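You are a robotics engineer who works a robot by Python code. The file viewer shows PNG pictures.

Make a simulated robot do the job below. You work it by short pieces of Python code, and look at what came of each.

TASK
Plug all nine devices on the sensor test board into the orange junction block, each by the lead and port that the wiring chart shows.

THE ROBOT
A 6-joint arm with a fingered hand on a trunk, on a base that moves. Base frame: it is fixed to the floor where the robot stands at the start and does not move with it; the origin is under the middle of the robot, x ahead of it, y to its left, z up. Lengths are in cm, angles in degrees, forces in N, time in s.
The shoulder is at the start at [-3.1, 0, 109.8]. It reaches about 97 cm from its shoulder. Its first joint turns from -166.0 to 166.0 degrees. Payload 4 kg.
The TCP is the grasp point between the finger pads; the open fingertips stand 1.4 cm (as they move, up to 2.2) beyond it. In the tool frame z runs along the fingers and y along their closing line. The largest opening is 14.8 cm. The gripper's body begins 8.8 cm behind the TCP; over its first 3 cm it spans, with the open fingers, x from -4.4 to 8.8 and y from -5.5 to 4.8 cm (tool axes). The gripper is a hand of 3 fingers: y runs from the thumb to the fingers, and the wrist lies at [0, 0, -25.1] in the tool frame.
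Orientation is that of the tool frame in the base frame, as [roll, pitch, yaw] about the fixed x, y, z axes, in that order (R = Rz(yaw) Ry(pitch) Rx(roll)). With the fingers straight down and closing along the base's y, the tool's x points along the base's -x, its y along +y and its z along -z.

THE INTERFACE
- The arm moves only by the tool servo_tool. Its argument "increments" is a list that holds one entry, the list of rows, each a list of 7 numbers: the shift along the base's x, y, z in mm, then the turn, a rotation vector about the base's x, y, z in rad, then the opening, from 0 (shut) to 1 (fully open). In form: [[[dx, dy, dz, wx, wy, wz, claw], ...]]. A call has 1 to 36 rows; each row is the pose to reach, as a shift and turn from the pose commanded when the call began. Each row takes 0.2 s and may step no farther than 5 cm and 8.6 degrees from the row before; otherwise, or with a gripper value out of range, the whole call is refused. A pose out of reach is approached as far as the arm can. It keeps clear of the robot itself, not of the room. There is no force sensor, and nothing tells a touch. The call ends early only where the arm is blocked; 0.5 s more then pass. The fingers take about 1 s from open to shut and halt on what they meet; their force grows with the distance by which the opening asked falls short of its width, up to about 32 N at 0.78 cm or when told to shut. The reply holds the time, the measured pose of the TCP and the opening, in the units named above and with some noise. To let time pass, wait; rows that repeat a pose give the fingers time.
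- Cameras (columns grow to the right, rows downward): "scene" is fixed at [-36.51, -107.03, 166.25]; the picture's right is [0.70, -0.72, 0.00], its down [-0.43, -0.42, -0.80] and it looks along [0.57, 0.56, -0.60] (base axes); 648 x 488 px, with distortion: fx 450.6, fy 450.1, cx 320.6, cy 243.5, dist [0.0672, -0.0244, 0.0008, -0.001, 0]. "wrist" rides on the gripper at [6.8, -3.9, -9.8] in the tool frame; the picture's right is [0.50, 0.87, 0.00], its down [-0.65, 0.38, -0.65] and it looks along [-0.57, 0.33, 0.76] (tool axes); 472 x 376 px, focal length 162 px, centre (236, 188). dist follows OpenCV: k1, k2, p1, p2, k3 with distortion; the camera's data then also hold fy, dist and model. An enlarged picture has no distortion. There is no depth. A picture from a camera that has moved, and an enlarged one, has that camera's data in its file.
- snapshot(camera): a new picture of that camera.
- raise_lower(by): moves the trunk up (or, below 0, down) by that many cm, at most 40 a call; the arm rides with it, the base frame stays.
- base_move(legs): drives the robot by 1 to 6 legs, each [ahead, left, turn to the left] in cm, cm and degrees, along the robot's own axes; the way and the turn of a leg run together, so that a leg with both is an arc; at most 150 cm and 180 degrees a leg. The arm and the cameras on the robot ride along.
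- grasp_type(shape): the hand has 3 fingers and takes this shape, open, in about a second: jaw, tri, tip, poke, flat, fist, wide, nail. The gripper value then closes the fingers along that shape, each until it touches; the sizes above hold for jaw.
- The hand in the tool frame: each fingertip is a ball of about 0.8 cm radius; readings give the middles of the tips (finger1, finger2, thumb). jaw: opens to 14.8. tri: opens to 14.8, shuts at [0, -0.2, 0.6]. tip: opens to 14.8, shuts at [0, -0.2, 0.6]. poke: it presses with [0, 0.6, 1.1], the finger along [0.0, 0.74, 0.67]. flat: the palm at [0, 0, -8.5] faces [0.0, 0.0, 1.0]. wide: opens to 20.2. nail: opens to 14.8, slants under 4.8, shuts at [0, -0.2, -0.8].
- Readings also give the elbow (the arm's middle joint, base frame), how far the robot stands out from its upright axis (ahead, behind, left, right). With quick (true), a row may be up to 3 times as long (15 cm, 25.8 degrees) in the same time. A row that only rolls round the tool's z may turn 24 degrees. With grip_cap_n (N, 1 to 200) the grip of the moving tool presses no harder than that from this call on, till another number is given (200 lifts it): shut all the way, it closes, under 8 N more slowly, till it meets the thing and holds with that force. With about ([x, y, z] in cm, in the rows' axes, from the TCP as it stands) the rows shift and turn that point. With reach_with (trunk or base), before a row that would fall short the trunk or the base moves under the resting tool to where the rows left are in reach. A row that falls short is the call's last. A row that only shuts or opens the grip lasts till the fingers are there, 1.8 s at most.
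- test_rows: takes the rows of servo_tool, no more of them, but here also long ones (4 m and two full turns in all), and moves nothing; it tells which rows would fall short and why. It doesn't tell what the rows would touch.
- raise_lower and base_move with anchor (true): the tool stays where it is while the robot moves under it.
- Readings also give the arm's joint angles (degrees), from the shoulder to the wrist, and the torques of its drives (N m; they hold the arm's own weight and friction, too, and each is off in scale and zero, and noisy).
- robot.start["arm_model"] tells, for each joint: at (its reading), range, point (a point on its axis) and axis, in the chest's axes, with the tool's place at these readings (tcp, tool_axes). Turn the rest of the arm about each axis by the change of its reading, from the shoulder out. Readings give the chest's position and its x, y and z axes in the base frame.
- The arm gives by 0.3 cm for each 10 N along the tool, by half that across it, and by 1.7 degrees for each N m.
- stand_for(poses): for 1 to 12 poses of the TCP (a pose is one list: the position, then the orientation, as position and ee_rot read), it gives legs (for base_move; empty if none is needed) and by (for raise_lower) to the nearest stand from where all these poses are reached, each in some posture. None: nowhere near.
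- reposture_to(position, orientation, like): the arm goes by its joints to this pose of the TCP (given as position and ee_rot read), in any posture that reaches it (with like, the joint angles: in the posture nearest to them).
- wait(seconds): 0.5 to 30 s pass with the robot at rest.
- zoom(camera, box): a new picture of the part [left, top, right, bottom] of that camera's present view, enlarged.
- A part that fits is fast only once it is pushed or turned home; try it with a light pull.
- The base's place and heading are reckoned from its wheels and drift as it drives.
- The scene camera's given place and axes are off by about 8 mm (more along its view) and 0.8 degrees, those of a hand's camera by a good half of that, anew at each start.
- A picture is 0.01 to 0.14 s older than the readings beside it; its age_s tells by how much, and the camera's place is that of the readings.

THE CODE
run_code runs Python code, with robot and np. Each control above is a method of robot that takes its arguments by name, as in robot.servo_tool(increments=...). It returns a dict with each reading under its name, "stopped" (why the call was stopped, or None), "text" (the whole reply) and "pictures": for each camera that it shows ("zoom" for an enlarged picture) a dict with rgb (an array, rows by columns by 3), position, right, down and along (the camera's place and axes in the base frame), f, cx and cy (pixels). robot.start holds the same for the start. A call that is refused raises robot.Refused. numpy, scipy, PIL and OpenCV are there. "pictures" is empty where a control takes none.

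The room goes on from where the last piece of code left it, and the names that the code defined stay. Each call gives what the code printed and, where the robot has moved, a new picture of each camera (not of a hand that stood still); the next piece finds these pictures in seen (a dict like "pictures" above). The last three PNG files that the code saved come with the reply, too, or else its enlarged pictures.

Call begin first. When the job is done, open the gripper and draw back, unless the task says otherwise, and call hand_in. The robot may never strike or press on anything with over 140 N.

Request:
begin()

```text
The code runs in /workdir/runs/start0.
clock: 0.0
position: [-24.91, -37.6, 115.78]
ee_rot: [179.9, 0.0, -180.0]
grip_width: 14.81
shape: jaw
fingertips: [[7.07, 4.15, 0.66], [-7.08, 4.11, 0.64], [0.08, -8.2, 0.56]]
joint angles: [125.1, 12.9, 0.0, 97.2, 7.6, 75.2, 142.7]
joint torques: [1.98, -12.99, 0.73, -6.04, -0.14, -0.13, 0.12]
elbow: [-4.47, -9.97, 146.0]
trunk travel left (down, up): [-24.9, 6.8]
robot x, y, heading: [-0.04, 0.28, -0.2]
stands out: [26.0, 34.3, 36.4, 46.6]
chest position: [-6.02, 0.01, 110.17]
chest axes: [[0.988, 0.0, -0.1546], [0.0, 1.0, 0.0], [0.1546, 0.0, 0.988]]
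at 0 s; pictures: scene, wrist
```

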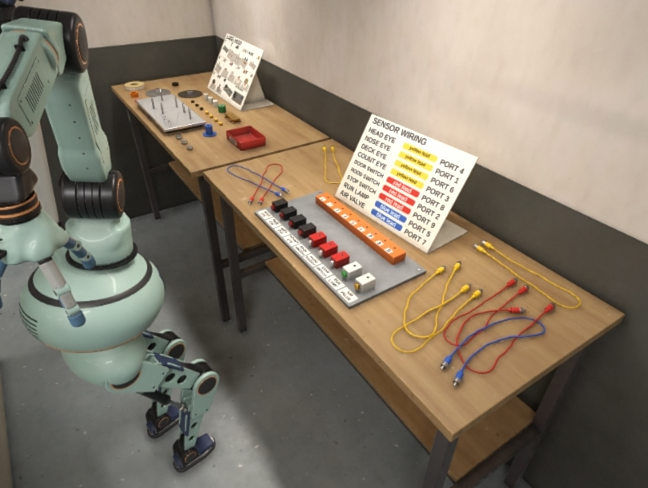

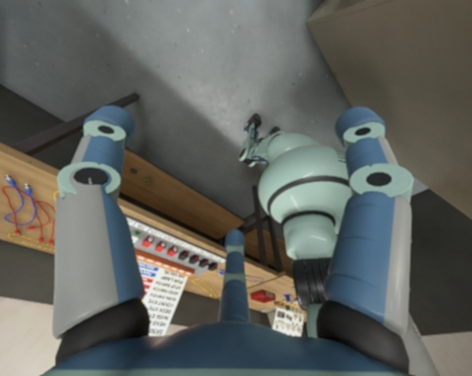

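```python
print(robot.start.keys())
print(robot.start['arm_model'])
from PIL import Image
def sv(p,name):
    Image.fromarray(p['rgb']).save(name)
r=robot.zoom(camera='scene',box=[325,105,485,255]); sv(r['pictures']['zoom'],'z1.png'); print({k:v for k,v in r['pictures']['zoom'].items() if k!='rgb'}, r['pictures']['zoom']['rgb'].shape)
r=robot.zoom(camera='scene',box=[245,180,435,320]); sv(r['pictures']['zoom'],'z2.png')
r=robot.zoom(camera='scene',box=[380,230,600,400]); sv(r['pictures']['zoom'],'z3.png')
```

```text
dict_keys(['stopped', 'text', 'clock', 'position', 'ee_rot', 'grip_width', 'shape', 'fingertips', 'joint angles', 'joint torques', 'elbow', 'trunk travel left (down, up)', 'robot x, y, heading', 'stands out', 'chest position', 'chest axes', 'pictures', 'arm_model'])
{'at': [125.06, 12.9, 0.0, 97.2, 7.55, 75.17, 142.66], 'range': [[-164.0, 164.0], [-84.0, 118.0], [0.0, 0.0], [2.0, 147.0], [-164.0, 164.0], [-115.0, 115.0], [-172.0, 172.0]], 'point': [[3.0, 0.0, -16.75], [3.0, 0.0, 0.0], [1.56, -2.05, 10.95], [-3.93, -9.88, 35.65], [-10.65, -19.45, 35.41], [-23.33, -37.51, 27.34], [-22.24, -37.51, 20.42]], 'axis': [[0.0, 0.0, -1.0], [0.8185, -0.5745, 0.0], [0.0, 0.0, 0.0], [0.8185, -0.5745, 0.0], [-0.5395, -0.7687, -0.3437], [0.7855, -0.6065, 0.1234], [0.1552, -0.0001, -0.9879]], 'slides': [False, False, False, False, False, False, False], 'tcp': [-19.44, -37.51, 2.57], 'tool_axes': [[-0.9879, -0.0002, -0.1552], [-0.0002, 1.0, -0.0001], [0.1552, -0.0001, -0.9879]]}
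{'position': array([ -36.51, -107.03,  166.25]), 'right': array([ 0.6972, -0.7169,  0.    ]), 'down': array([-0.4308, -0.419 , -0.7993]), 'along': array([ 0.573 ,  0.5573, -0.601 ]), 'f': 1470.4, 'cx': 50.5, 'cy': 449.9, 'age_s': 0.04} (488, 648, 3)
at 0 s; pictures: z1.png, z2.png, z3.png
```

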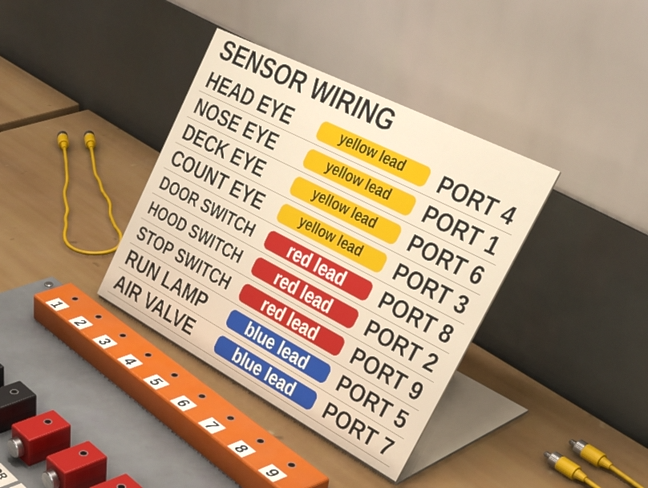

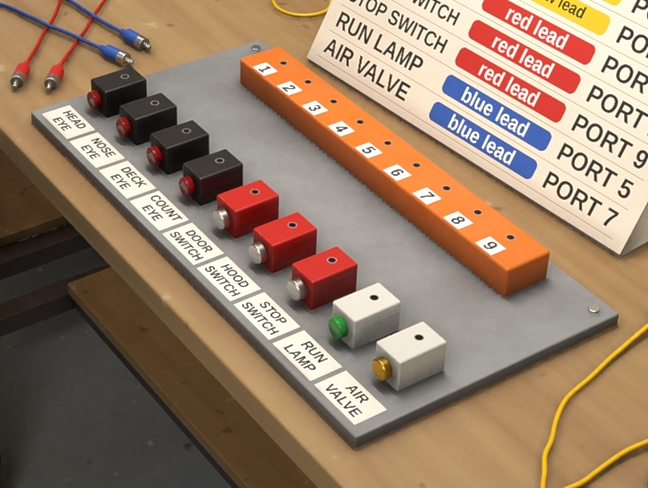

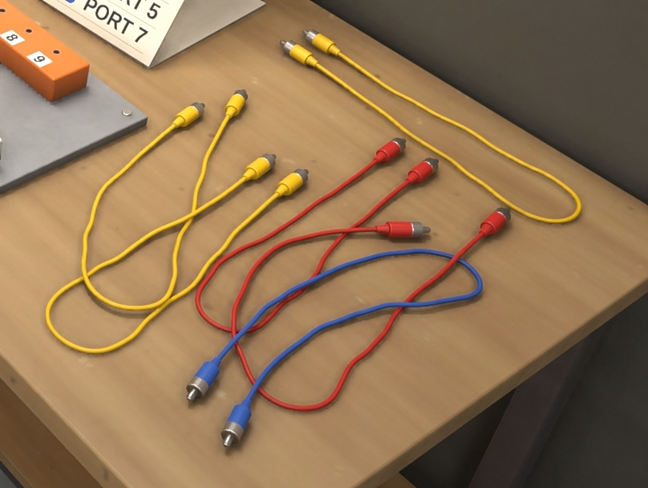

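```python
r=robot.zoom(camera='scene',box=[215,130,355,230]); sv(r['pictures']['zoom'],'z1.png')
r=robot.zoom(camera='scene',box=[425,335,505,395]); sv(r['pictures']['zoom'],'z2.png')
r=robot.zoom(camera='scene',box=[325,230,425,305]); sv(r['pictures']['zoom'],'z3.png')
print(robot.start['text'])
for k,p in robot.start['pictures'].items(): print(k,{a:b for a,b in p.items() if a!='rgb'})
```

```text
clock: 0.0
position: [-24.91, -37.6, 115.78]
ee_rot: [179.9, 0.0, -180.0]
grip_width: 14.81
shape: jaw
fingertips: [[7.07, 4.15, 0.66], [-7.08, 4.11, 0.64], [0.08, -8.2, 0.56]]
joint angles: [125.1, 12.9, 0.0, 97.2, 7.6, 75.2, 142.7]
joint torques: [1.98, -12.99, 0.73, -6.04, -0.14, -0.13, 0.12]
elbow: [-4.47, -9.97, 146.0]
trunk travel left (down, up): [-24.9, 6.8]
robot x, y, heading: [-0.04, 0.28, -0.2]
stands out: [26.0, 34.3, 36.4, 46.6]
chest position: [-6.02, 0.01, 110.17]
chest axes: [[0.988, 0.0, -0.1546], [0.0, 1.0, 0.0], [0.1546, 0.0, 0.988]]
scene {'position': array([ -36.51, -107.03,  166.25]), 'right': array([ 0.6972, -0.7169,  0.    ]), 'down': array([-0.4308, -0.419 , -0.7993]), 'along': array([ 0.573 ,  0.5573, -0.601 ]), 'f': 450.6, 'cx': 320.6, 'cy': 243.5, 'fy': 450.1, 'dist': array([ 0.0672, -0.0244,  0.0008, -0.001 ,  0.    ]), 'model': 'radial', 'age_s': 0.04}
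wrist {'position': array([-31.72, -41.41, 125.45]), 'right': array([-5.011e-01,  8.654e-01, -3.000e-04]), 'down': array([0.6541, 0.3791, 0.6546]), 'along': array([ 0.5666,  0.3278, -0.7561]), 'f': 161.9, 'cx': 236.0, 'cy': 188.0, 'age_s': 0.026}
at 0 s; pictures: z1.png, z2.png, z3.png
```

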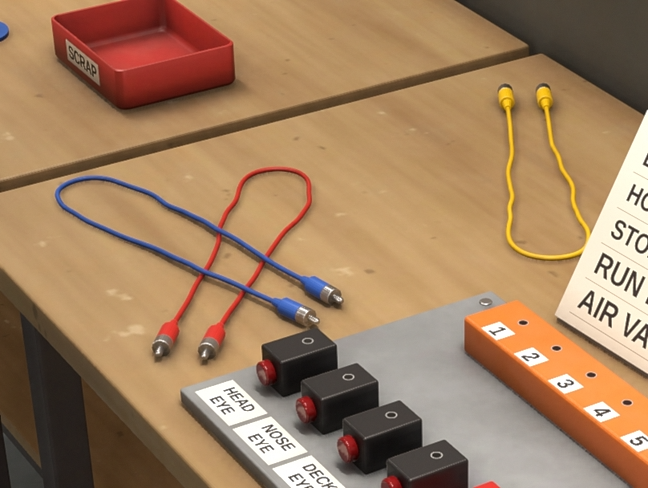

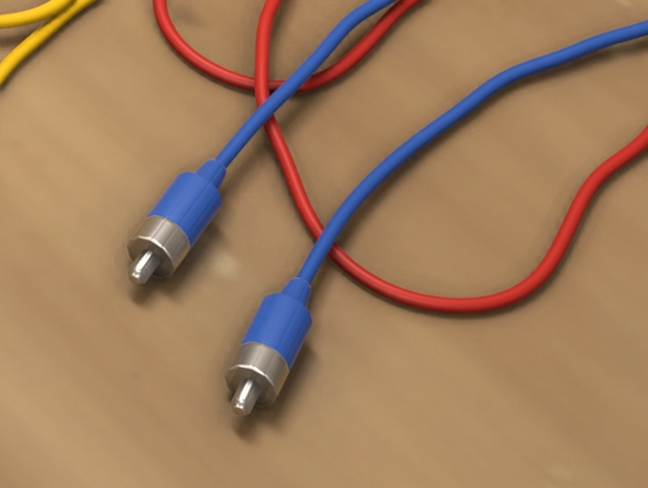

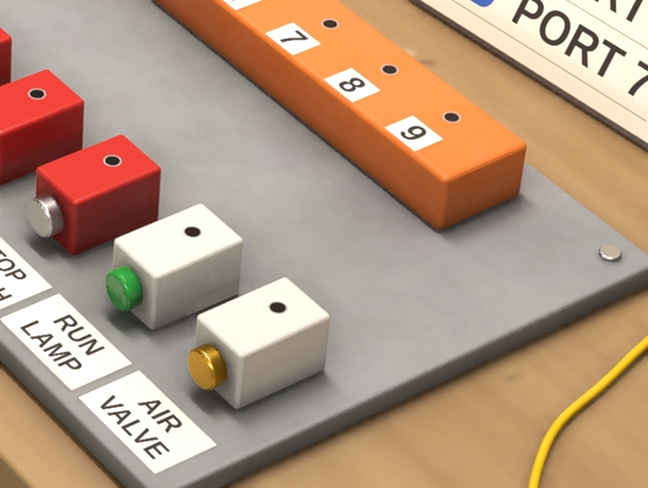

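```python
import cv2, time
from scipy.spatial.transform import Rotation as Rot
np.set_printoptions(precision=2,suppress=True,linewidth=160)
def ray(p,u,v):
    if 'dist' in p and p.get('dist') is not None:
        K=np.array([[p['f'],0,p['cx']],[0,p.get('fy',p['f']),p['cy']],[0,0,1]])
        x,y=cv2.undistortPoints(np.array([[[u,v]]],float),K,np.array(p['dist']))[0,0]
    else:
        x,y=(u-p['cx'])/p['f'],(v-p['cy'])/p['f']
    d=x*np.array(p['right'])+y*np.array(p['down'])+np.array(p['along'])
    return np.array(p['position'],float),d/np.linalg.norm(d)
def onz(p,u,v,z):
    o,d=ray(p,u,v); return o+d*(z-o[2])/d[2]
def tri(obs):
    A=np.zeros((3,3));b=np.zeros(3);rs=[]
    for p,u,v in obs:
        o,d=ray(p,u,v);M=np.eye(3)-np.outer(d,d);A+=M;b+=M@o;rs.append((o,M))
    X=np.linalg.solve(A,b)
    return X,[round(float(np.linalg.norm(M@(X-o))),2) for o,M in rs]
def proj(p,X):
    d=np.array(X,float)-p['position'];x=d@p['right']/(d@p['along']);y=d@p['down']/(d@p['along'])
    if p.get('dist') is not None:
        k1,k2,p1,p2,k3=p['dist'];r2=x*x+y*y;s=1+k1*r2+k2*r2*r2
        x,y=x*s+2*p1*x*y+p2*(r2+2*x*x),y*s+p1*(r2+2*y*y)+2*p2*x*y
    return np.array([p['cx']+p['f']*x,p['cy']+p.get('fy',p['f'])*y])
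S0=robot.start['pictures']['scene'];W0=robot.start['pictures']['wrist']
print(tri([(S0,457,381),(W0,9,179)]),tri([(S0,444,366),(W0,27,186)]),tri([(S0,247,137),(W0,263,296)]))
for z in (70,75,80,85):
    print(z,[onz(S0,*uv,z) for uv in [(203,172),(452,436),(624,315),(330,140),(348,305),(255,213),(425,270)]])
print(onz(S0,243,331,0))
r=robot.zoom(camera='scene',box=[0,180,140,340]); sv(r['pictures']['zoom'],'z1.png')
r=robot.zoom(camera='wrist',box=[0,160,240,340]); sv(r['pictures']['zoom'],'z2.png');print({a:b for a,b in r['pictures']['zoom'].items() if a!='rgb'},r['pictures']['zoom']['rgb'].shape)
print(r.keys())
```

```text
(array([ 26.96, -85.78,  86.29]), [1.37, 1.37]) (array([ 28.21, -81.86,  86.22]), [1.18, 1.18]) (array([67.04, 36.01, 90.58]), [0.7, 0.7])
70 [array([56.8 , 57.05, 70.  ]), array([ 24.28, -89.06,  70.  ]), array([  91.65, -104.24,   70.  ]), array([121.62,  40.07,  70.  ]), array([ 38.94, -45.13,  70.  ]), array([51.63, 14.36, 70.  ]), array([ 68.79, -52.48,  70.  ])]
75 [array([51.96, 48.53, 75.  ]), array([ 21.12, -89.99,  75.  ]), array([  84.99, -104.38,   75.  ]), array([113.41,  32.43,  75.  ]), array([ 35.02, -48.35,  75.  ]), array([47.05,  8.06, 75.  ]), array([ 63.32, -55.32,  75.  ])]
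80 [array([47.11, 40.01, 80.  ]), array([ 17.97, -90.92,  80.  ]), array([  78.33, -104.53,   80.  ]), array([105.19,  24.79,  80.  ]), array([ 31.1 , -51.56,  80.  ]), array([42.47,  1.75, 80.  ]), array([ 57.85, -58.15,  80.  ])]
85 [array([42.26, 31.48, 85.  ]), array([ 14.81, -91.86,  85.  ]), array([  71.67, -104.67,   85.  ]), array([96.98, 17.14, 85.  ]), array([ 27.18, -54.78,  85.  ]), array([37.9 , -4.55, 85.  ]), array([ 52.38, -60.98,  85.  ])]
[44.96 24.79  0.  ]
{'position': array([-31.72, -41.41, 125.45]), 'right': array([-0.5 ,  0.87, -0.  ]), 'down': array([0.65, 0.38, 0.65]), 'along': array([ 0.57,  0.33, -0.76]), 'f': 318.4, 'cx': 464.1, 'cy': 66.1, 'age_s': 0.026} (376, 472, 3)
dict_keys(['stopped', 'text', '1.97 times; it has an f, cx and cy of its own', 'pictures'])
at 0 s; pictures: z1.png, z2.png
```

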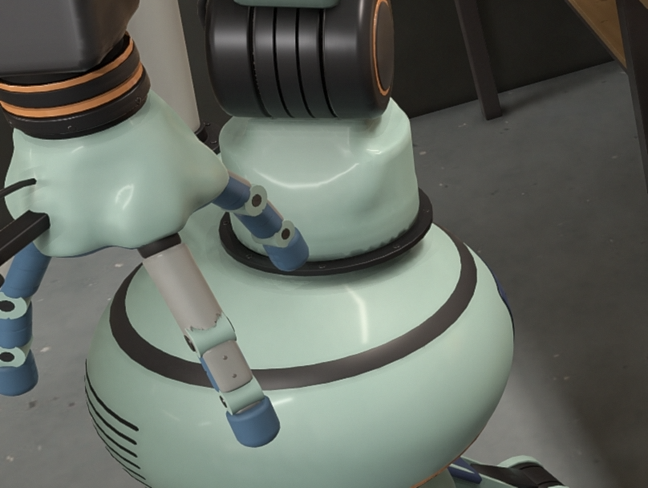

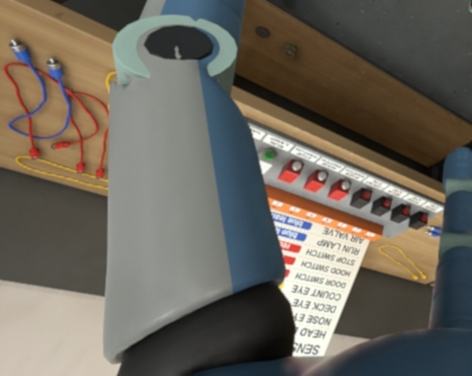

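```python
last=robot.start
def servo(rows,**k):
    global last
    last=robot.servo_tool(increments=[[list(map(float,r)) for r in rows]],**k)
    if last['stopped']: print('STOPPED',last['stopped'])
    return last
for sh in ['jaw','tri','tip','nail']:
    r=robot.grasp_type(shape=sh)
    for c in [0.5,0.3,0.2,0.12,0.06,0.0]:
        r=servo([[0,0,0,0,0,0,c]]*2)
        print(sh,c,r['grip_width'],r['fingertips'])
        if c==0.12 and sh in('jaw','nail','tip'):
            z=robot.zoom(camera='scene',box=[0,220,120,310])['pictures']['zoom']['rgb']
            w=robot.snapshot(camera='wrist')['pictures']['wrist']['rgb']
            im=np.zeros((488,648+472,3),np.uint8);im[:,:648]=z;im[:376,648:]=w
            Image.fromarray(im).save(sh+'.png')
print(r['text']);print(r['pictures'].keys())
```

```text
jaw 0.5 7.34 [[3.81, 2.26, 0.62], [-3.85, 2.21, 0.58], [0.04, -4.46, 0.55]]
jaw 0.3 4.47 [[2.67, 1.48, 0.57], [-2.57, 1.45, 0.59], [-0.01, -3.0, 0.63]]
jaw 0.2 2.91 [[1.92, 1.03, 0.63], [-1.93, 1.07, 0.54], [-0.03, -2.19, 0.49]]
jaw 0.12 1.84 [[1.28, 0.82, 0.5], [-1.28, 0.86, 0.57], [-0.05, -1.72, 0.64]]
jaw 0.06 0.77 [[0.84, 0.47, 0.44], [-0.87, 0.56, 0.51], [0.08, -1.16, 0.62]]
jaw 0.0 0.0 [[0.48, 0.42, 0.53], [-0.54, 0.4, 0.57], [-0.02, -0.52, 0.44]]
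tri 0.5 7.34 [[3.74, 2.12, 0.57], [-3.8, 2.24, 0.66], [-0.02, -4.55, 0.52]]
tri 0.3 4.37 [[2.46, 1.45, 0.67], [-2.54, 1.39, 0.52], [0.03, -2.91, 0.59]]
tri 0.2 2.96 [[1.95, 1.1, 0.59], [-1.91, 1.1, 0.62], [-0.01, -2.35, 0.48]]
tri 0.12 1.68 [[1.39, 0.81, 0.53], [-1.28, 0.71, 0.6], [-0.01, -1.7, 0.59]]
tri 0.06 0.78 [[0.88, 0.49, 0.47], [-0.94, 0.57, 0.5], [0.06, -1.23, 0.59]]
tri 0.0 0.01 [[0.48, 0.41, 0.59], [-0.5, 0.38, 0.64], [-0.02, -0.5, 0.49]]
tip 0.5 7.35 [[3.76, 2.23, 0.67], [-3.91, 2.26, 0.59], [-0.03, -4.49, 0.56]]
tip 0.3 4.38 [[2.44, 1.38, 0.63], [-2.56, 1.54, 0.59], [-0.03, -3.01, 0.58]]
tip 0.2 2.8 [[1.77, 1.04, 0.5], [-1.72, 1.11, 0.58], [-0.01, -2.16, 0.61]]
tip 0.12 1.6 [[1.02, 0.6, 0.4], [-1.07, 0.61, 0.39], [-0.01, -1.25, 0.53]]
tip 0.06 0.8 [[0.85, 0.53, 0.48], [-0.89, 0.53, 0.47], [0.07, -1.05, 0.49]]
tip 0.0 0.0 [[0.47, 0.3, 0.54], [-0.51, 0.38, 0.58], [0.0, -0.44, 0.47]]
nail 0.5 7.16 [[3.76, 2.19, 0.59], [-3.8, 2.21, 0.6], [-0.01, -4.4, 0.64]]
nail 0.3 4.62 [[2.71, 1.53, -0.84], [-2.53, 1.46, -0.77], [-0.01, -2.99, -0.76]]
nail 0.2 2.87 [[1.85, 1.06, -0.84], [-2.02, 1.18, -0.81], [-0.01, -2.29, -0.77]]
nail 0.12 1.5 [[1.01, 0.59, -1.12], [-1.0, 0.62, -1.04], [-0.09, -1.48, -0.92]]
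nail 0.06 0.84 [[1.03, 0.6, -0.91], [-0.87, 0.49, -0.91], [-0.03, -1.2, -0.85]]
nail 0.0 0.01 [[0.49, 0.4, -0.77], [-0.48, 0.27, -0.74], [0.04, -0.49, -0.81]]
clock: 36.1
position: [-24.91, -37.6, 115.78]
ee_rot: [179.9, 0.0, -180.0]
grip_width: 0.01
shape: nail
fingertips: [[0.49, 0.4, -0.77], [-0.48, 0.27, -0.74], [0.04, -0.49, -0.81]]
joint angles: [125.1, 12.9, 0.0, 97.2, 7.6, 75.2, 142.7]
joint torques: [1.45, -12.72, 0.92, -5.68, -0.18, -0.14, 0.12]
elbow: [-4.47, -9.97, 146.0]
joints allow a turn about the tool's z of: [30.0, -310.0]
trunk travel left (down, up): [-24.9, 6.8]
robot x, y, heading: [-0.04, 0.28, -0.2]
stands out: [26.0, 34.3, 36.4, 43.7]
chest position: [-6.02, 0.01, 110.17]
chest axes: [[0.988, 0.0, -0.1546], [0.0, 1.0, 0.0], [0.1546, 0.0, 0.988]]
dict_keys([])
at 36 s; pictures: scene, wrist, jaw.png, tip.png, nail.png
```

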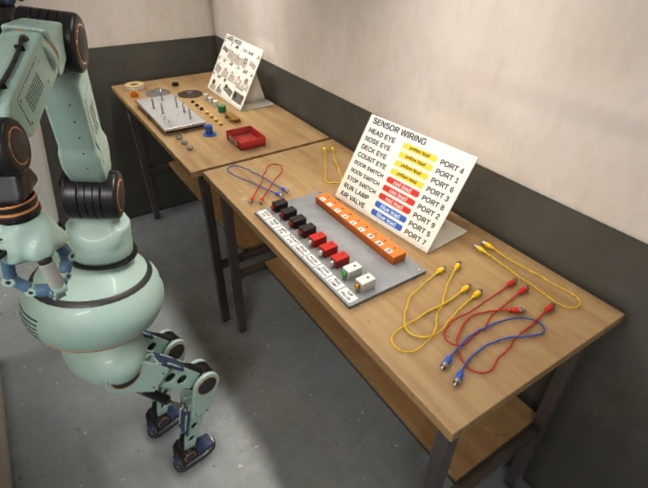

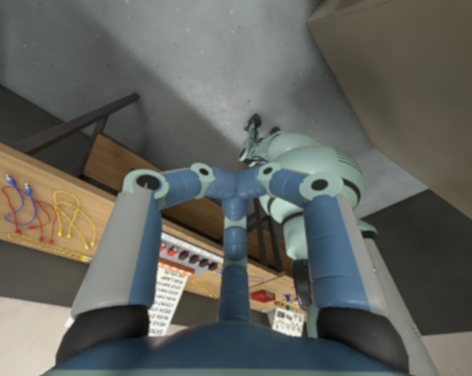

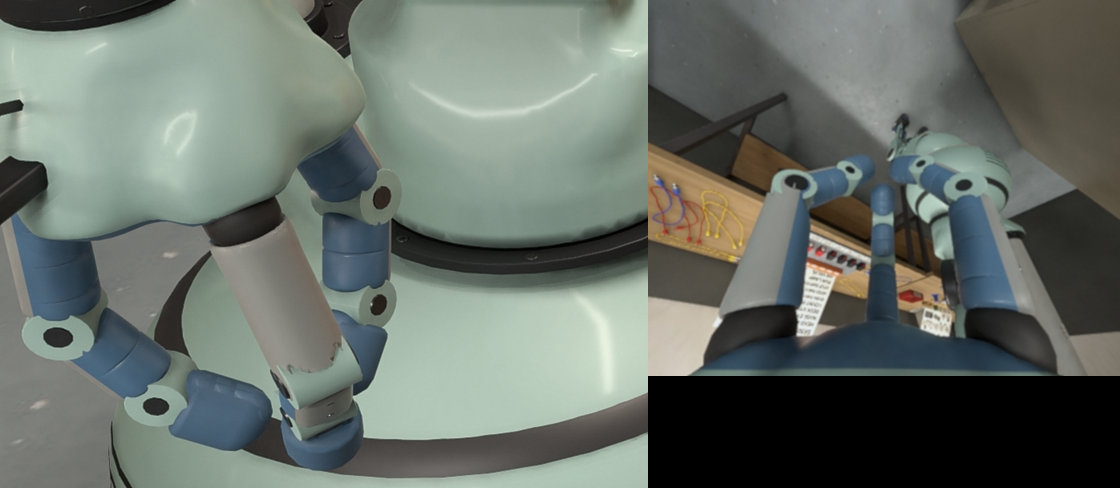

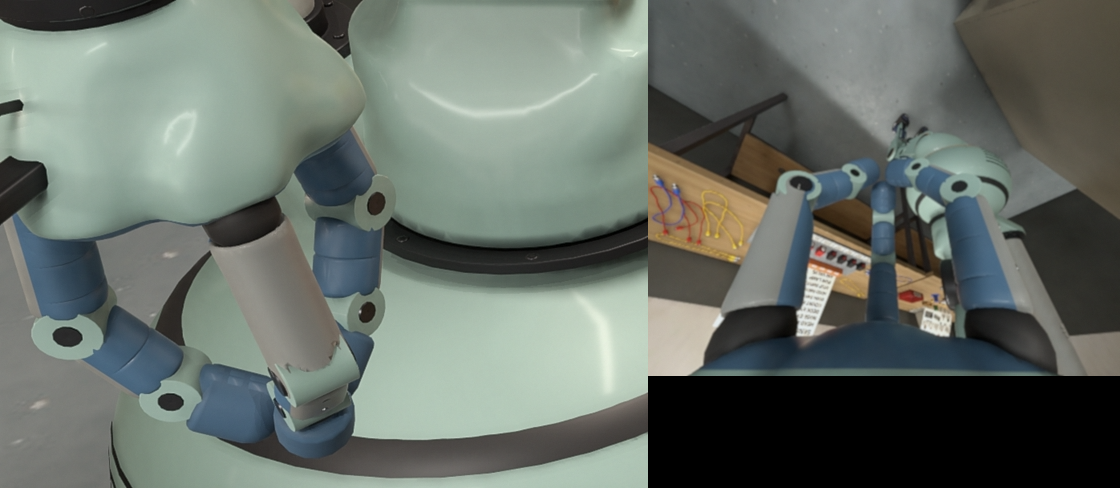

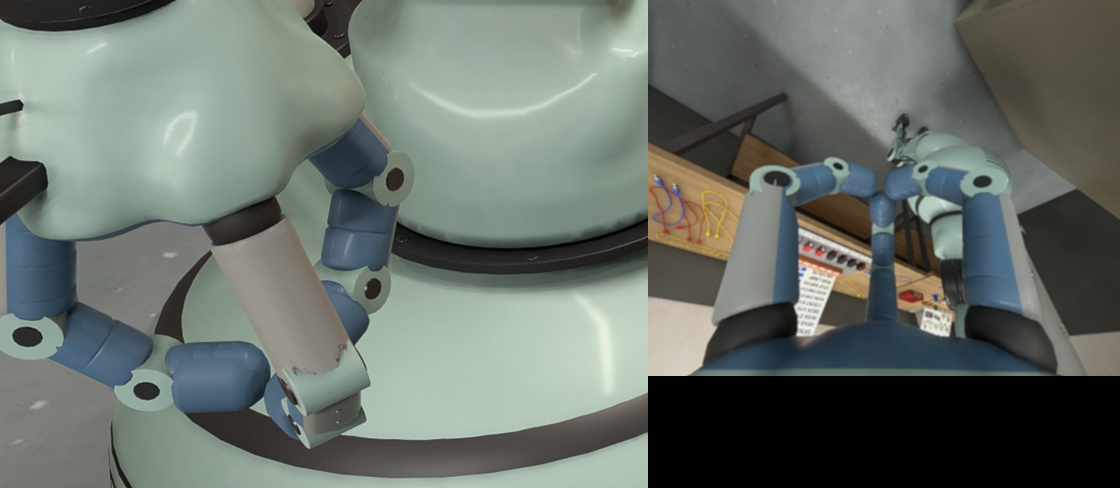

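```python
AM=robot.start['arm_model']
def Rof(r): return Rot.from_euler('xyz',r['ee_rot'],degrees=True).as_matrix()
def Pof(r): return np.array(r['position'],float)
def eul(R): return list(Rot.from_matrix(R).as_euler('xyz',degrees=True))
def rz(a): return Rot.from_euler('z',a,degrees=True).as_matrix()
def rx(a): return Rot.from_euler('x',a,degrees=True).as_matrix()
def ry(a): return Rot.from_euler('y',a,degrees=True).as_matrix()
RD=np.diag([-1.,1,-1])
_ax=np.array(AM['axis']);_pt=np.array(AM['point']);_at=np.array(AM['at']);JI=[0,1,3,4,5,6]
def fk(q,r=None,full=False):
    r=r or last
    R=np.eye(3);t=np.zeros(3);pts=[];axs=[]
    for i in JI:
        a=_ax[i]/np.linalg.norm(_ax[i]);pts.append(R@_pt[i]+t);axs.append(R@a)
        Ri=Rot.from_rotvec(a*np.radians(q[i]-_at[i])).as_matrix()
        t=t+R@(_pt[i]-Ri@_pt[i]);R=R@Ri
    C=np.array(r['chest axes']).T;c=np.array(r['chest position'])
    p=c+C@(R@np.array(AM['tcp'])+t);Rt=C@R@np.array(AM['tool_axes']).T
    if full: return p,Rt,[c+C@x for x in pts],[C@x for x in axs]
    return p,Rt
def ik(p,R,q0=None,r=None):
    r=r or last
    q=np.array(q0 if q0 is not None else r['joint angles'],float)
    for it in range(80):
        pp,RR,pts,axs=fk(q,r,True)
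        e=np.r_[p-pp,30*Rot.from_matrix(R@RR.T).as_rotvec()]
        if np.linalg.norm(e)<0.02: break
        J=np.array([np.r_[np.cross(a,pp-x),30*a] for a,x in zip(axs,pts)]).T
        d=np.linalg.solve(J.T@J+4*np.eye(6),J.T@e);d*=min(1,0.25/np.abs(d).max())
        q[JI]+=np.degrees(d)
    return q,np.linalg.norm(e)
CL=0.0
def rows_to(wps,step=3.0,astep=7.0,claw=None):
    p0,R0=Pof(last),Rof(last);pa,Ra=p0,R0;rows=[]
    for p,R in wps:
        p=np.array(p,float);w=Rot.from_matrix(R@Ra.T).as_rotvec()
        n=int(max(1,np.ceil(np.linalg.norm(p-pa)/step),np.ceil(np.degrees(np.linalg.norm(w))/astep)))
        for i in range(1,n+1):
            rows.append((pa+(p-pa)*i/n,Rot.from_rotvec(w*i/n).as_matrix()@Ra))
        pa,Ra=p,R
    return rows
def path(wps,step=3.0,astep=7.0,claw=None,**k):
    global CL
    if claw is not None: CL=claw
    rows=rows_to(wps,step,astep);p0,R0=Pof(last),Rof(last)
    while rows:
        ch,rows=rows[:30],rows[30:]
        # keep each chunk's turn under 170 deg
        for j,(p,R) in enumerate(ch):
            if np.linalg.norm(Rot.from_matrix(R@R0.T).as_rotvec())>2.9: rows=ch[j:]+rows;ch=ch[:j];break
        r=servo([list((p-p0)*10)+list(Rot.from_matrix(R@R0.T).as_rotvec())+[CL] for p,R in ch],**k)
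        if r['stopped']: return r
        p0,R0=ch[-1]
    return r
def goto(p,R=None,**k): return path([(p,Rof(last) if R is None else R)],**k)
def st():
    print('t',last['clock'],'p',last['position'],'rot',last['ee_rot'],'w',last['grip_width'],'q',last['joint angles'],'base',last['robot x, y, heading'])
def checkpath(wps):
    q=np.array(last['joint angles'],float);Q=[];E=0
    for p,R in rows_to(wps):
        q,e=ik(p,R,q);Q.append(q);E=max(E,e)
    Q=np.array(Q);print('err',round(E,2),'min',Q.min(0).round(),'max',Q.max(0).round(),'end',Q[-1].round())
print(fk(last['joint angles']))
for yaw in (0,-60,-90,-120,60):
    print(yaw,ik(np.array([35,-30,108.]),rz(yaw)@RD,[40,10,0,90,0,75,60]))
checkpath([((5,-48,116),rz(0)@RD),((28,-35,112),rz(-42)@RD)])
```

```text
(array([-24.83, -37.49, 115.72]), array([[-1.,  0.,  0.],
       [ 0.,  1., -0.],
       [-0., -0., -1.]]))
0 (array([ 41.44,  11.63,   0.  ,  96.15,   6.44,  65.66, 226.24]), np.float64(0.0008241879267187812))
-60 (array([ 41.43,  11.62,   0.  ,  96.16,   6.44,  65.64, -73.73]), np.float64(0.015290136660837875))
-90 (array([ 41.43,  11.62,   0.  ,  96.17,   6.43,  65.65, -43.74]), np.float64(0.011638157760538972))
-120 (array([ 41.44,  11.62,   0.  ,  96.17,   6.44,  65.65, -13.75]), np.float64(0.007587469546289657))
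60 (array([ 41.44,  11.63,   0.  ,  96.16,   6.44,  65.65, 166.24]), np.float64(0.0005341832048282528))
err 0.0 min [ 53.   8.   0.  86.   7.  71. 146.] max [122.  15.   0.  98.   9.  78. 257.] end [ 53.   9.   0.  95.   7.  71. 257.]
at 36 s; pictures: none, as the robot has not moved
```

```python
robot.grasp_type(shape='jaw'); 
wps=[((-10,-46,116),rz(100)@RD),((8,-46,116),rz(210)@RD),((30,-30,112),rz(317.5)@RD)]
checkpath(wps)
path(wps,claw=1.0,astep=8); st()
def snap(cam='wrist'): return robot.snapshot(camera=cam)['pictures'][cam]
def zoom(cam,box): return robot.zoom(camera=cam,box=[float(b) for b in box])['pictures']['zoom']
def zc(cam,u,v,k):
    W,H=(472,376) if cam=='wrist' else (648,488)
    w,h=W/k/2,H/k/2;u=min(max(u,w),W-w);v=min(max(v,h),H-h)
    return zoom(cam,[u-w,v-h,u+w,v+h])
t0=time.time();z=zc('wrist',236,188,2);print(time.time()-t0);sv(z,'z1.png')
```

```text
err 0.02 min [ 47.   4.   0.  89.   7.  70. -96.] max [124.  15.   0. 100.   9.  78. 137.] end [ 47.   5.   0. 100.   7.  70. -96.]
t 46.4 p [30.23, -29.97, 111.94] rot [-179.7, 0.1, 137.7] w 14.77 q [46.1, 4.8, 0.0, 99.6, 6.6, 69.3, -95.8] base [-0.04, 0.28, -0.2]
0.8926188945770264
at 46 s; pictures: scene, wrist, z1.png
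```

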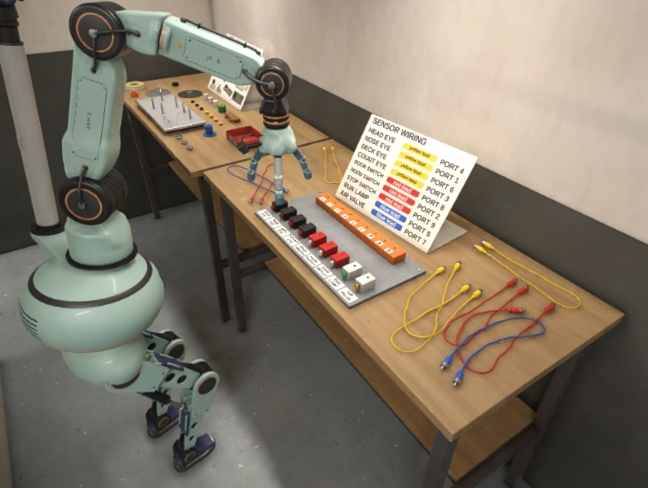

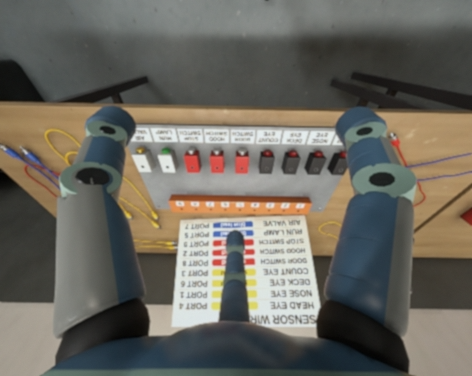

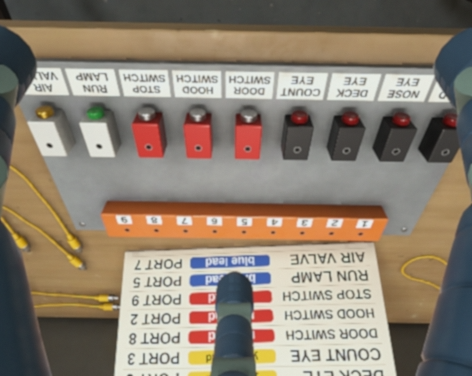

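```python
zs=zoom('scene',[245,180,435,320])
devs_s=[(125,76),(156,102),(187,130),(220,160),(255,192),(293,224),(332,260),(374,297),(418,337)]
port_s=[(283,63),(308,81),(334,101),(360,122),(387,143),(416,165),(446,188),(478,212),(510,237)]
devs_w=[(444,153),(396,152),(346,151),(297,150),(248,149),(198,148),(149,147),(99,146),(49,145)]
port_w=[(362,234),(332,233.5),(303,233),(273,233),(243,232),(214,232),(184,231),(155,231),(125,230)]
H={}
for i in range(9):
    H['d%d'%(i+1)],e=tri([(zs,*devs_s[i]),(z,*devs_w[i])]);H['p%d'%(i+1)],e2=tri([(zs,*port_s[i]),(z,*port_w[i])]);print(i+1,H['d%d'%(i+1)],e,H['p%d'%(i+1)],e2)
def cat(ims,name,cols=3,rot=False,sc=1):
    ims=[(i['rgb'] if isinstance(i,dict) else i) for i in ims]
    if rot: ims=[i[::-1,::-1] for i in ims]
    if sc!=1: ims=[cv2.resize(np.ascontiguousarray(i),None,fx=sc,fy=sc,interpolation=cv2.INTER_AREA if sc<1 else cv2.INTER_CUBIC) for i in ims]
    h=max(i.shape[0] for i in ims);w=max(i.shape[1] for i in ims);cols=min(cols,len(ims));rws=-(-len(ims)//cols)
    out=np.zeros((h*rws,w*cols,3),np.uint8)
    for k,i in enumerate(ims): out[k//cols*h:k//cols*h+i.shape[0],k%cols*w:k%cols*w+i.shape[1]]=i
    Image.fromarray(out).save(name)
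cat([zc('wrist',245,270,2.8),zc('wrist',245,165,6),zc('wrist',245,205,6)],'z1.png',rot=True)
for i in range(5):
    r=robot.wait(seconds=0.5);print(r['position'],r['ee_rot'],r['joint angles'],snap()['position'])
print(z['right'],repr(z['right'][0]))
```

```text
1 [48.68 -7.75 87.53] [1.67, 1.67] [ 59.25 -18.35  89.48] [1.73, 1.73]
2 [ 47.27 -13.62  87.7 ] [1.56, 1.56] [ 58.41 -22.45  89.46] [1.65, 1.65]
3 [ 45.52 -19.71  88.16] [1.54, 1.54] [ 57.74 -26.44  89.23] [1.64, 1.64]
4 [ 44.07 -25.48  88.28] [1.52, 1.52] [ 56.73 -30.62  89.28] [1.68, 1.68]
5 [ 42.68 -31.2   88.33] [1.5, 1.5] [ 55.69 -34.76  89.32] [1.61, 1.61]
6 [ 41.25 -36.97  88.57] [1.41, 1.41] [ 54.89 -38.83  89.26] [1.61, 1.61]
7 [ 39.9  -42.61  88.57] [1.4, 1.4] [ 53.9  -43.    89.26] [1.54, 1.54]
8 [ 38.51 -48.28  88.71] [1.35, 1.35] [ 53.11 -47.11  89.19] [1.53, 1.53]
9 [ 37.11 -53.91  88.81] [1.33, 1.33] [ 52.05 -51.25  89.24] [1.48, 1.48]
[30.2, -30.0, 111.95] [-179.8, 0.2, 137.5] [46.2, 4.8, 0.0, 99.7, 6.7, 69.3, -95.8] [ 22.38 -28.15 121.49]
[30.2, -30.0, 111.95] [-179.8, 0.2, 137.5] [46.2, 4.8, 0.0, 99.7, 6.7, 69.3, -95.7] [ 22.37 -28.15 121.49]
[30.2, -30.0, 111.95] [-179.8, 0.2, 137.5] [46.2, 4.8, 0.0, 99.7, 6.7, 69.3, -95.7] [ 22.38 -28.15 121.49]
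[30.2, -30.0, 111.95] [-179.8, 0.2, 137.5] [46.2, 4.8, 0.0, 99.7, 6.7, 69.3, -95.7] [ 22.37 -28.15 121.49]
[30.2, -30.0, 111.95] [-179.8, 0.2, 137.5] [46.2, 4.8, 0.0, 99.7, 6.7, 69.3, -95.7] [ 22.38 -28.15 121.49]
[ 0.21  0.98 -0.01] np.float64(0.2139)
at 49 s; pictures: scene, wrist, z1.png
```

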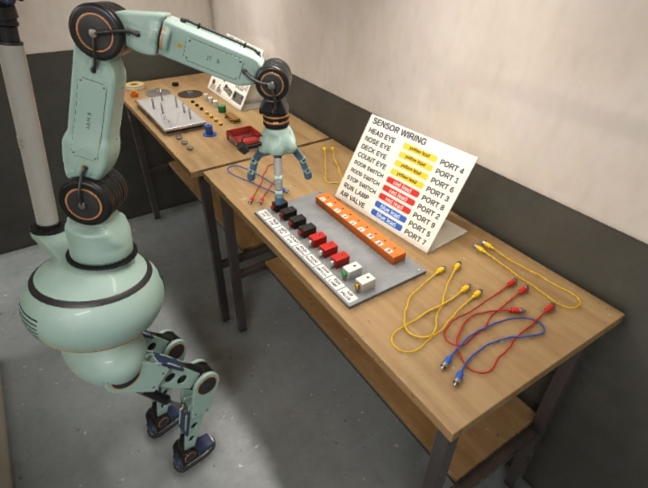

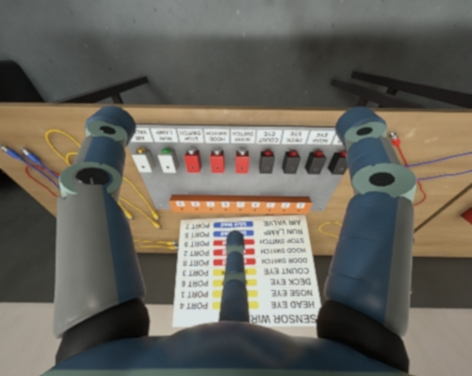

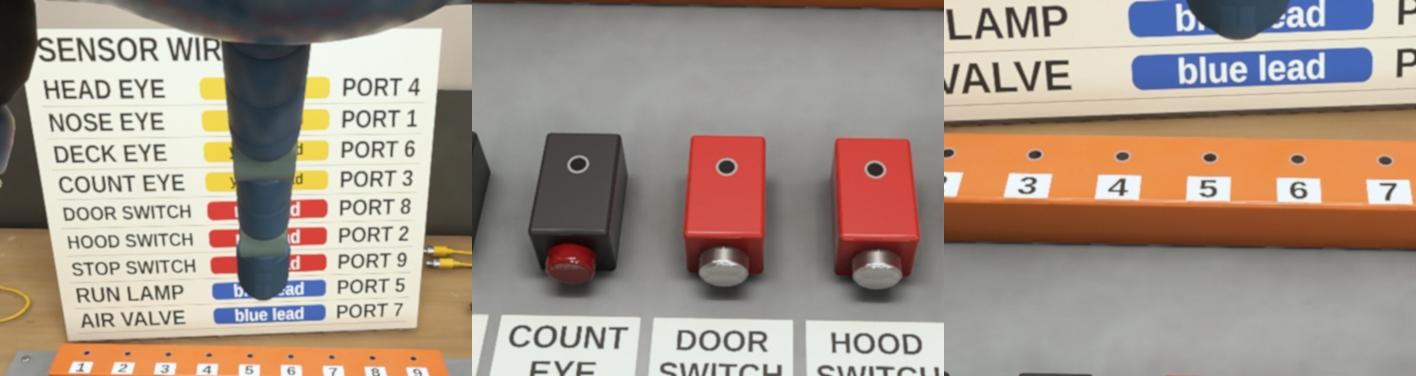

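```python
def topdown(p,X,half,res=0.02,ex=(0,-1,0),ey=(-1,0,0)):
    # image right = ex, image down = ey
    n=int(round(half/res));g=np.arange(-n,n+1)*res
    P=np.array(X,float)+g[None,:,None]*np.array(ex,float)+g[:,None,None]*np.array(ey,float)
    d=P-p['position'];w=d@p['along'];x=(d@p['right'])/w;y=(d@p['down'])/w
    if p.get('dist') is not None:
        k1,k2,p1,p2,k3=p['dist'];r2=x*x+y*y;s=1+k1*r2+k2*r2*r2
        x,y=x*s+2*p1*x*y+p2*(r2+2*x*x),y*s+p1*(r2+2*y*y)+2*p2*x*y
    u=p['cx']+p['f']*x;v=p['cy']+p.get('fy',p['f'])*y
    return cv2.remap(p['rgb'],u.astype(np.float32),v.astype(np.float32),cv2.INTER_LINEAR),P
def findhole(p,X,half=1.8):
    im,P=topdown(p,X,half);g=im.max(2).astype(np.float32)
    n=30;yy,xx=np.mgrid[-n:n+1,-n:n+1]*0.02;rr=np.hypot(xx,yy)
    best=None
    T=np.where(rr<0.33,0,1).astype(np.float32);T=cv2.GaussianBlur(T,(0,0),1.5);M=(rr<0.43).astype(np.float32)
    T0=(T-(T*M).sum()/M.sum())*M;T0/=np.sqrt((T0**2).sum())
    num=cv2.filter2D(g,-1,T0);m1=cv2.filter2D(g,-1,M);m2=cv2.filter2D(g*g,-1,M)
    sc=num/np.sqrt(np.maximum(m2-m1*m1/M.sum(),0)+M.sum()*40)
    sc[:20]=sc[-20:]=0;sc[:,:20]=sc[:,-20:]=0
    i,j=np.unravel_index(sc.argmax(),sc.shape)
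    im=im.copy();cv2.circle(im,(int(j),int(i)),2,(0,255,0),-1)
    return P[i,j],float(sc[i,j]),im
for i in range(9):
    H['d%d'%(i+1)]=onz(z,*devs_w[i],89.);H['p%d'%(i+1)]=onz(z,*port_w[i],89.)
OBS=[]
def observe(keys=None,half=1.8,show=None):
    r=robot.wait(seconds=0.5);globals()['last']=r
    w=snap();ims=[];out=[]
    for k in (keys or H):
        if (H[k]-w['position'])@w['along']<2: continue
        u,v=proj(w,H[k])
        if not(10<u<462 and 10<v<320): continue
        zz=zc('wrist',u,v,5)
        X,s,im=findhole(zz,H[k],half);cv2.putText(im,'%s %.2f'%(k,s),(2,14),0,0.5,(255,255,0),1);ims.append(im)
        o,d=ray(zz,*proj(zz,X))
        Rc=np.array([zz['right'],zz['down'],zz['along']]).T
        out.append(dict(k=k,s=s,X=X,o=o,Rc=Rc,dc=Rc.T@d,P=Pof(r),R=Rof(r),view=r['clock']))
    OBS.extend(out)
    if show: cat(ims,show,cols=9,sc=0.8)
    return out
o=observe(show='z1.png')
goto((42,-22,104),rz(317.5)@RD);o=observe(show='z2.png')
goto((38,-48,104),rz(317.5)@RD);o=observe(show='z3.png')
```

```text
at 54 s; pictures: scene, wrist, z1.png, z2.png, z3.png
```

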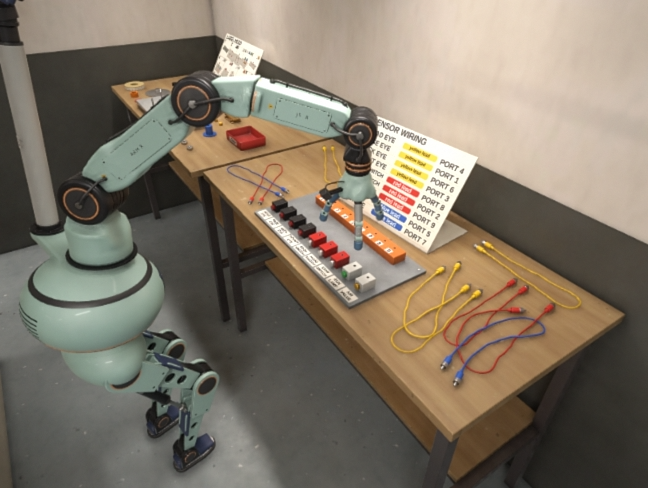

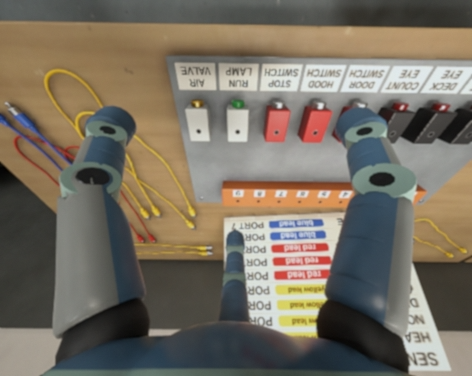

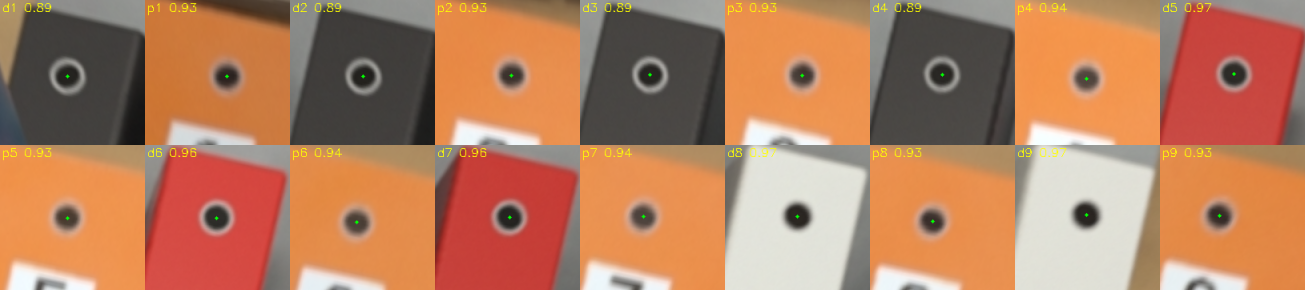

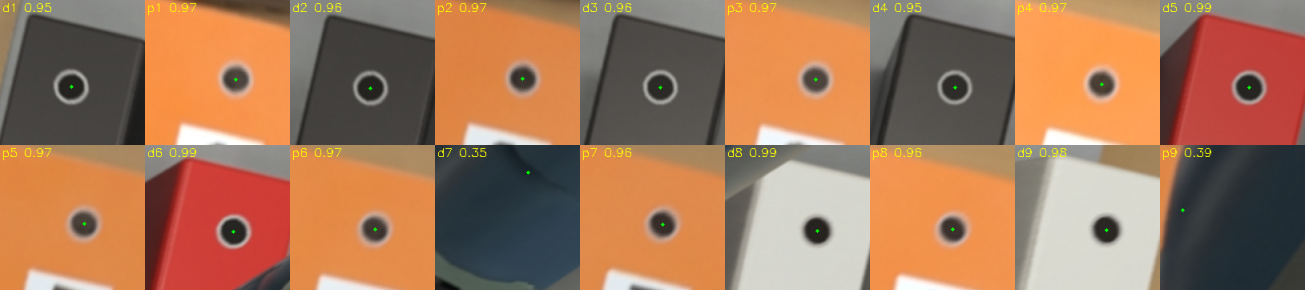

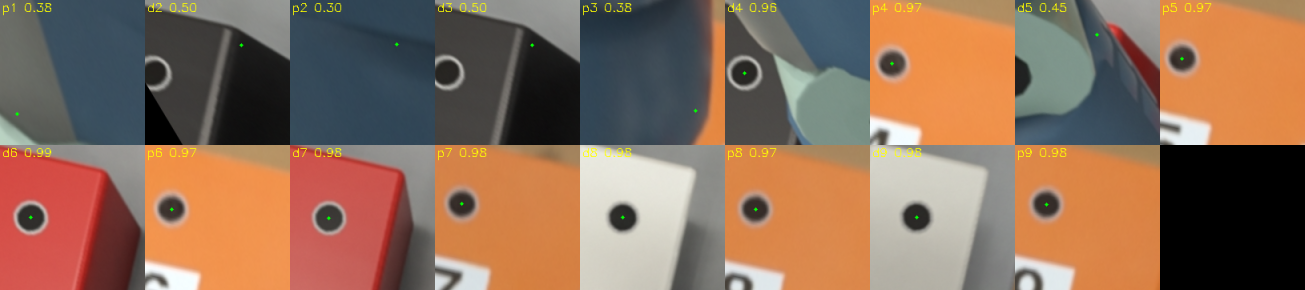

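```python
from scipy.optimize import least_squares
KEYS=list(H)
def ba(obs,prior=True):
    obs=[o for o in obs if o['s']>0.85]
    ki=np.array([KEYS.index(o['k']) for o in obs]);O=np.array([o['o'] for o in obs]);RC=np.array([o['Rc'] for o in obs]);DC=np.array([o['dc'] for o in obs])
    def res(x):
        Rm=Rot.from_rotvec(x[:3]).as_matrix();X=x[7:].reshape(-1,3)[ki]
        dc=DC*np.array([1+x[6],1+x[6],1]);dc/=np.linalg.norm(dc,axis=1)[:,None]
        d=np.einsum('nij,nj->ni',RC,dc@Rm.T);o=O+RC@x[3:6];v=X-o
        return np.r_[(v-(v*d).sum(1)[:,None]*d).ravel(),x[:3]*2,x[3:6]*0.03,x[6]*2]
    s=least_squares(res,np.r_[np.zeros(7),np.array([H[k] for k in KEYS]).ravel()],loss='soft_l1',f_scale=0.05)
    e=res(s.x)[:-7].reshape(-1,3)
    for v in sorted(set(o['view'] for o in obs)):
        m=np.array([o['view']==v for o in obs]);print(v,m.sum(),'mean',e[m].mean(0).round(3),'rms',np.sqrt((e[m]**2).sum(1).mean()).round(3))
    print('rot',np.degrees(s.x[:3]),'t',s.x[3:6],'f',s.x[6])
    return s.x
x=ba(OBS)
for i,k in enumerate(KEYS): H[k]=x[7+3*i:10+3*i]
print(H['d1'],H['d9'],H['p1'],H['p9'])
for p,R in [((42,-42,104),rz(250)@RD),((42,-32,104),rz(180)@RD),((42,-24,104),rz(375)@RD),((42,-33,102),rz(-13.5)@ry(-25)@rz(331)@RD)]:
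    checkpath([(p,R)])
    goto(p,R);observe()
x=ba(OBS)
for i,k in enumerate(KEYS): H[k]=x[7+3*i:10+3*i];print(k,H[k])
```

```text
49.4 18 mean [ 0.    0.01 -0.  ] rms 0.026
51.6 16 mean [-0.01 -0.01  0.01] rms 0.023
54.3 11 mean [ 0.01 -0.01 -0.  ] rms 0.031
rot [-0.3   0.25 -0.42] t [-0.03  3.99 -2.39] f -0.002335020576183704
[49.83 -9.44 94.71] [ 39.78 -54.06  94.54] [ 62.41 -18.48  94.83] [ 55.02 -51.26  94.77]
err 0.0 min [ 45.  35.   0.  60.   7.  73. -94.] max [ 51.  39.   0.  66.   7.  76. -27.] end [ 45.  35.   0.  66.   7.  73. -27.]
err 0.0 min [ 38.  23.   0.  68.   6.  66. -19.] max [45. 33.  0. 84.  7. 72. 50.] end [38. 23.  0. 84.  6. 66. 50.]
err 0.0 min [30. 17.  0. 84.  5. 62. 57.] max [ 37.  23.   0.  94.   6.  66. 223.] end [ 30.  17.   0.  94.   5.  62. 223.]
err 0.0 min [ 34.  14.   0.  92.   8.  33. 176.] max [ 44.  18.   0. 108.  34.  62. 245.] end [ 44.  14.   0. 108.  34.  33. 245.]
49.4 18 mean [ 0.    0.01 -0.  ] rms 0.026
51.6 16 mean [-0.01 -0.01  0.01] rms 0.023
54.3 11 mean [ 0.01 -0.01 -0.  ] rms 0.031
rot [-0.3   0.25 -0.42] t [-0.03  3.99 -2.39] f -0.0023349830956169108
d1 [49.83 -9.44 94.71]
p1 [ 62.41 -18.48  94.83]
d2 [ 48.5  -15.05  94.79]
p2 [ 61.49 -22.57  94.82]
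d3 [ 47.24 -20.61  94.79]
p3 [ 60.56 -26.67  94.81]
d4 [ 45.9  -26.15  94.88]
p4 [ 59.5  -30.73  94.93]
d5 [ 44.78 -31.73  94.7 ]
p5 [ 58.62 -34.82  94.89]
d6 [ 43.47 -37.24  94.74]
p6 [ 57.75 -38.92  94.83]
d7 [ 42.17 -42.82  94.8 ]
p7 [ 56.85 -43.03  94.8 ]
d8 [ 41.01 -48.42  94.61]
p8 [ 55.97 -47.16  94.73]
d9 [ 39.78 -54.06  94.54]
p9 [ 55.02 -51.26  94.77]
at 65 s; pictures: scene, wrist, 176_zoom.png, 177_zoom.png, 178_zoom.png
```

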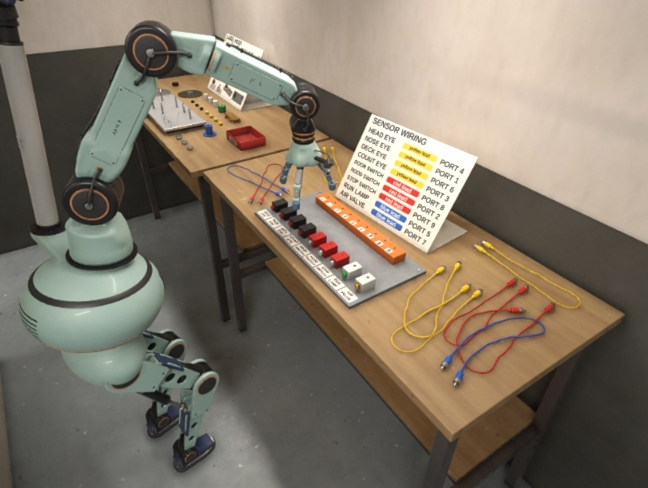

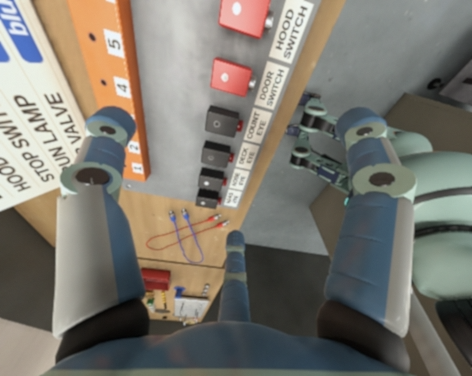

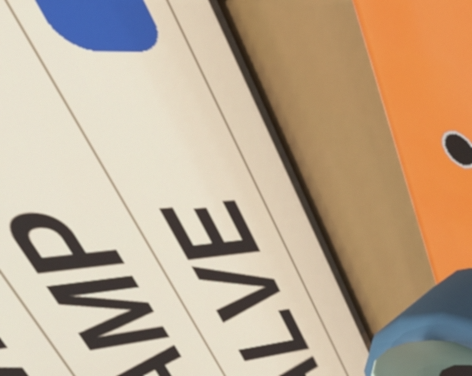

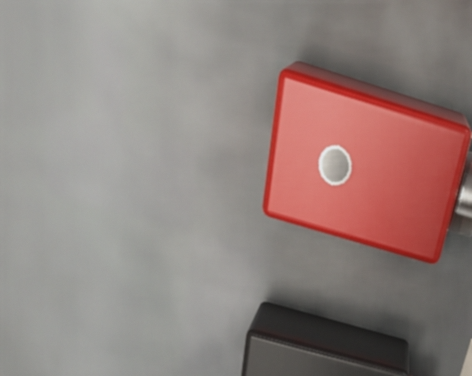

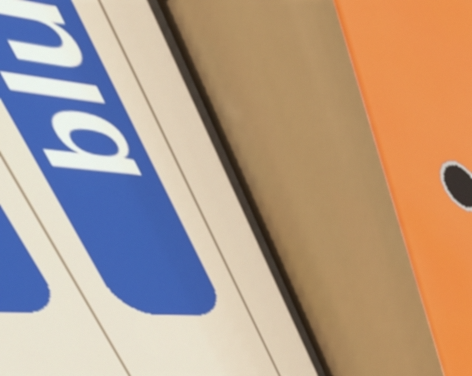

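```python
st()
OBS=OBS[:0]+[o for o in OBS if o['view']<55]
for k in KEYS:
    oo=[o for o in OBS if o['k']==k and o['s']>0.85]
    A=np.zeros((3,3));b=np.zeros(3)
    for o in oo:
        d=o['Rc']@o['dc'];M=np.eye(3)-np.outer(d,d);A+=M;b+=M@o['o']
    H[k]=np.linalg.solve(A,b)
print(H['d1'],H['d9'],H['p1'],H['p9'])
LIM=np.array(AM['range'])
def checkpath(wps,verbose=True):
    q=np.array(last['joint angles'],float);Q=[];E=0
    for p,R in rows_to(wps):
        q,e=ik(p,R,q);Q.append(q);E=max(E,e)
    Q=np.array(Q)
    ok=E<0.1 and all(Q[:,i].min()>=LIM[i,0]-0.5 and Q[:,i].max()<=LIM[i,1]+0.5 for i in JI)
    if verbose or not ok: print('ok' if ok else 'BAD','err',round(E,2),'min',Q.min(0).round(),'max',Q.max(0).round(),'end',Q[-1].round())
    return ok
def move(wps,**k):
    assert checkpath(wps,False),'path check failed'
    r=path(wps,**k)
    assert not r['stopped'],'stopped'
    return r
def go(p,R=None,**k): return move([(np.array(p,float),Rof(last) if R is None else R)],**k)
observe(show='z1.png');
```

```text
t 65.3 p [41.67, -26.78, 104.08] rot [-179.9, 1.3, -118.9] w 14.77 q [33.6, 18.4, 0.0, 91.7, 7.0, 62.6, 172.4] base [-0.04, 0.28, -0.2]
[49.2  -8.57 89.12] [ 38.01 -53.76  90.03] [ 62.3  -18.1   89.13] [ 53.19 -51.03  90.36]
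at 66 s; pictures: scene, wrist, z1.png
```

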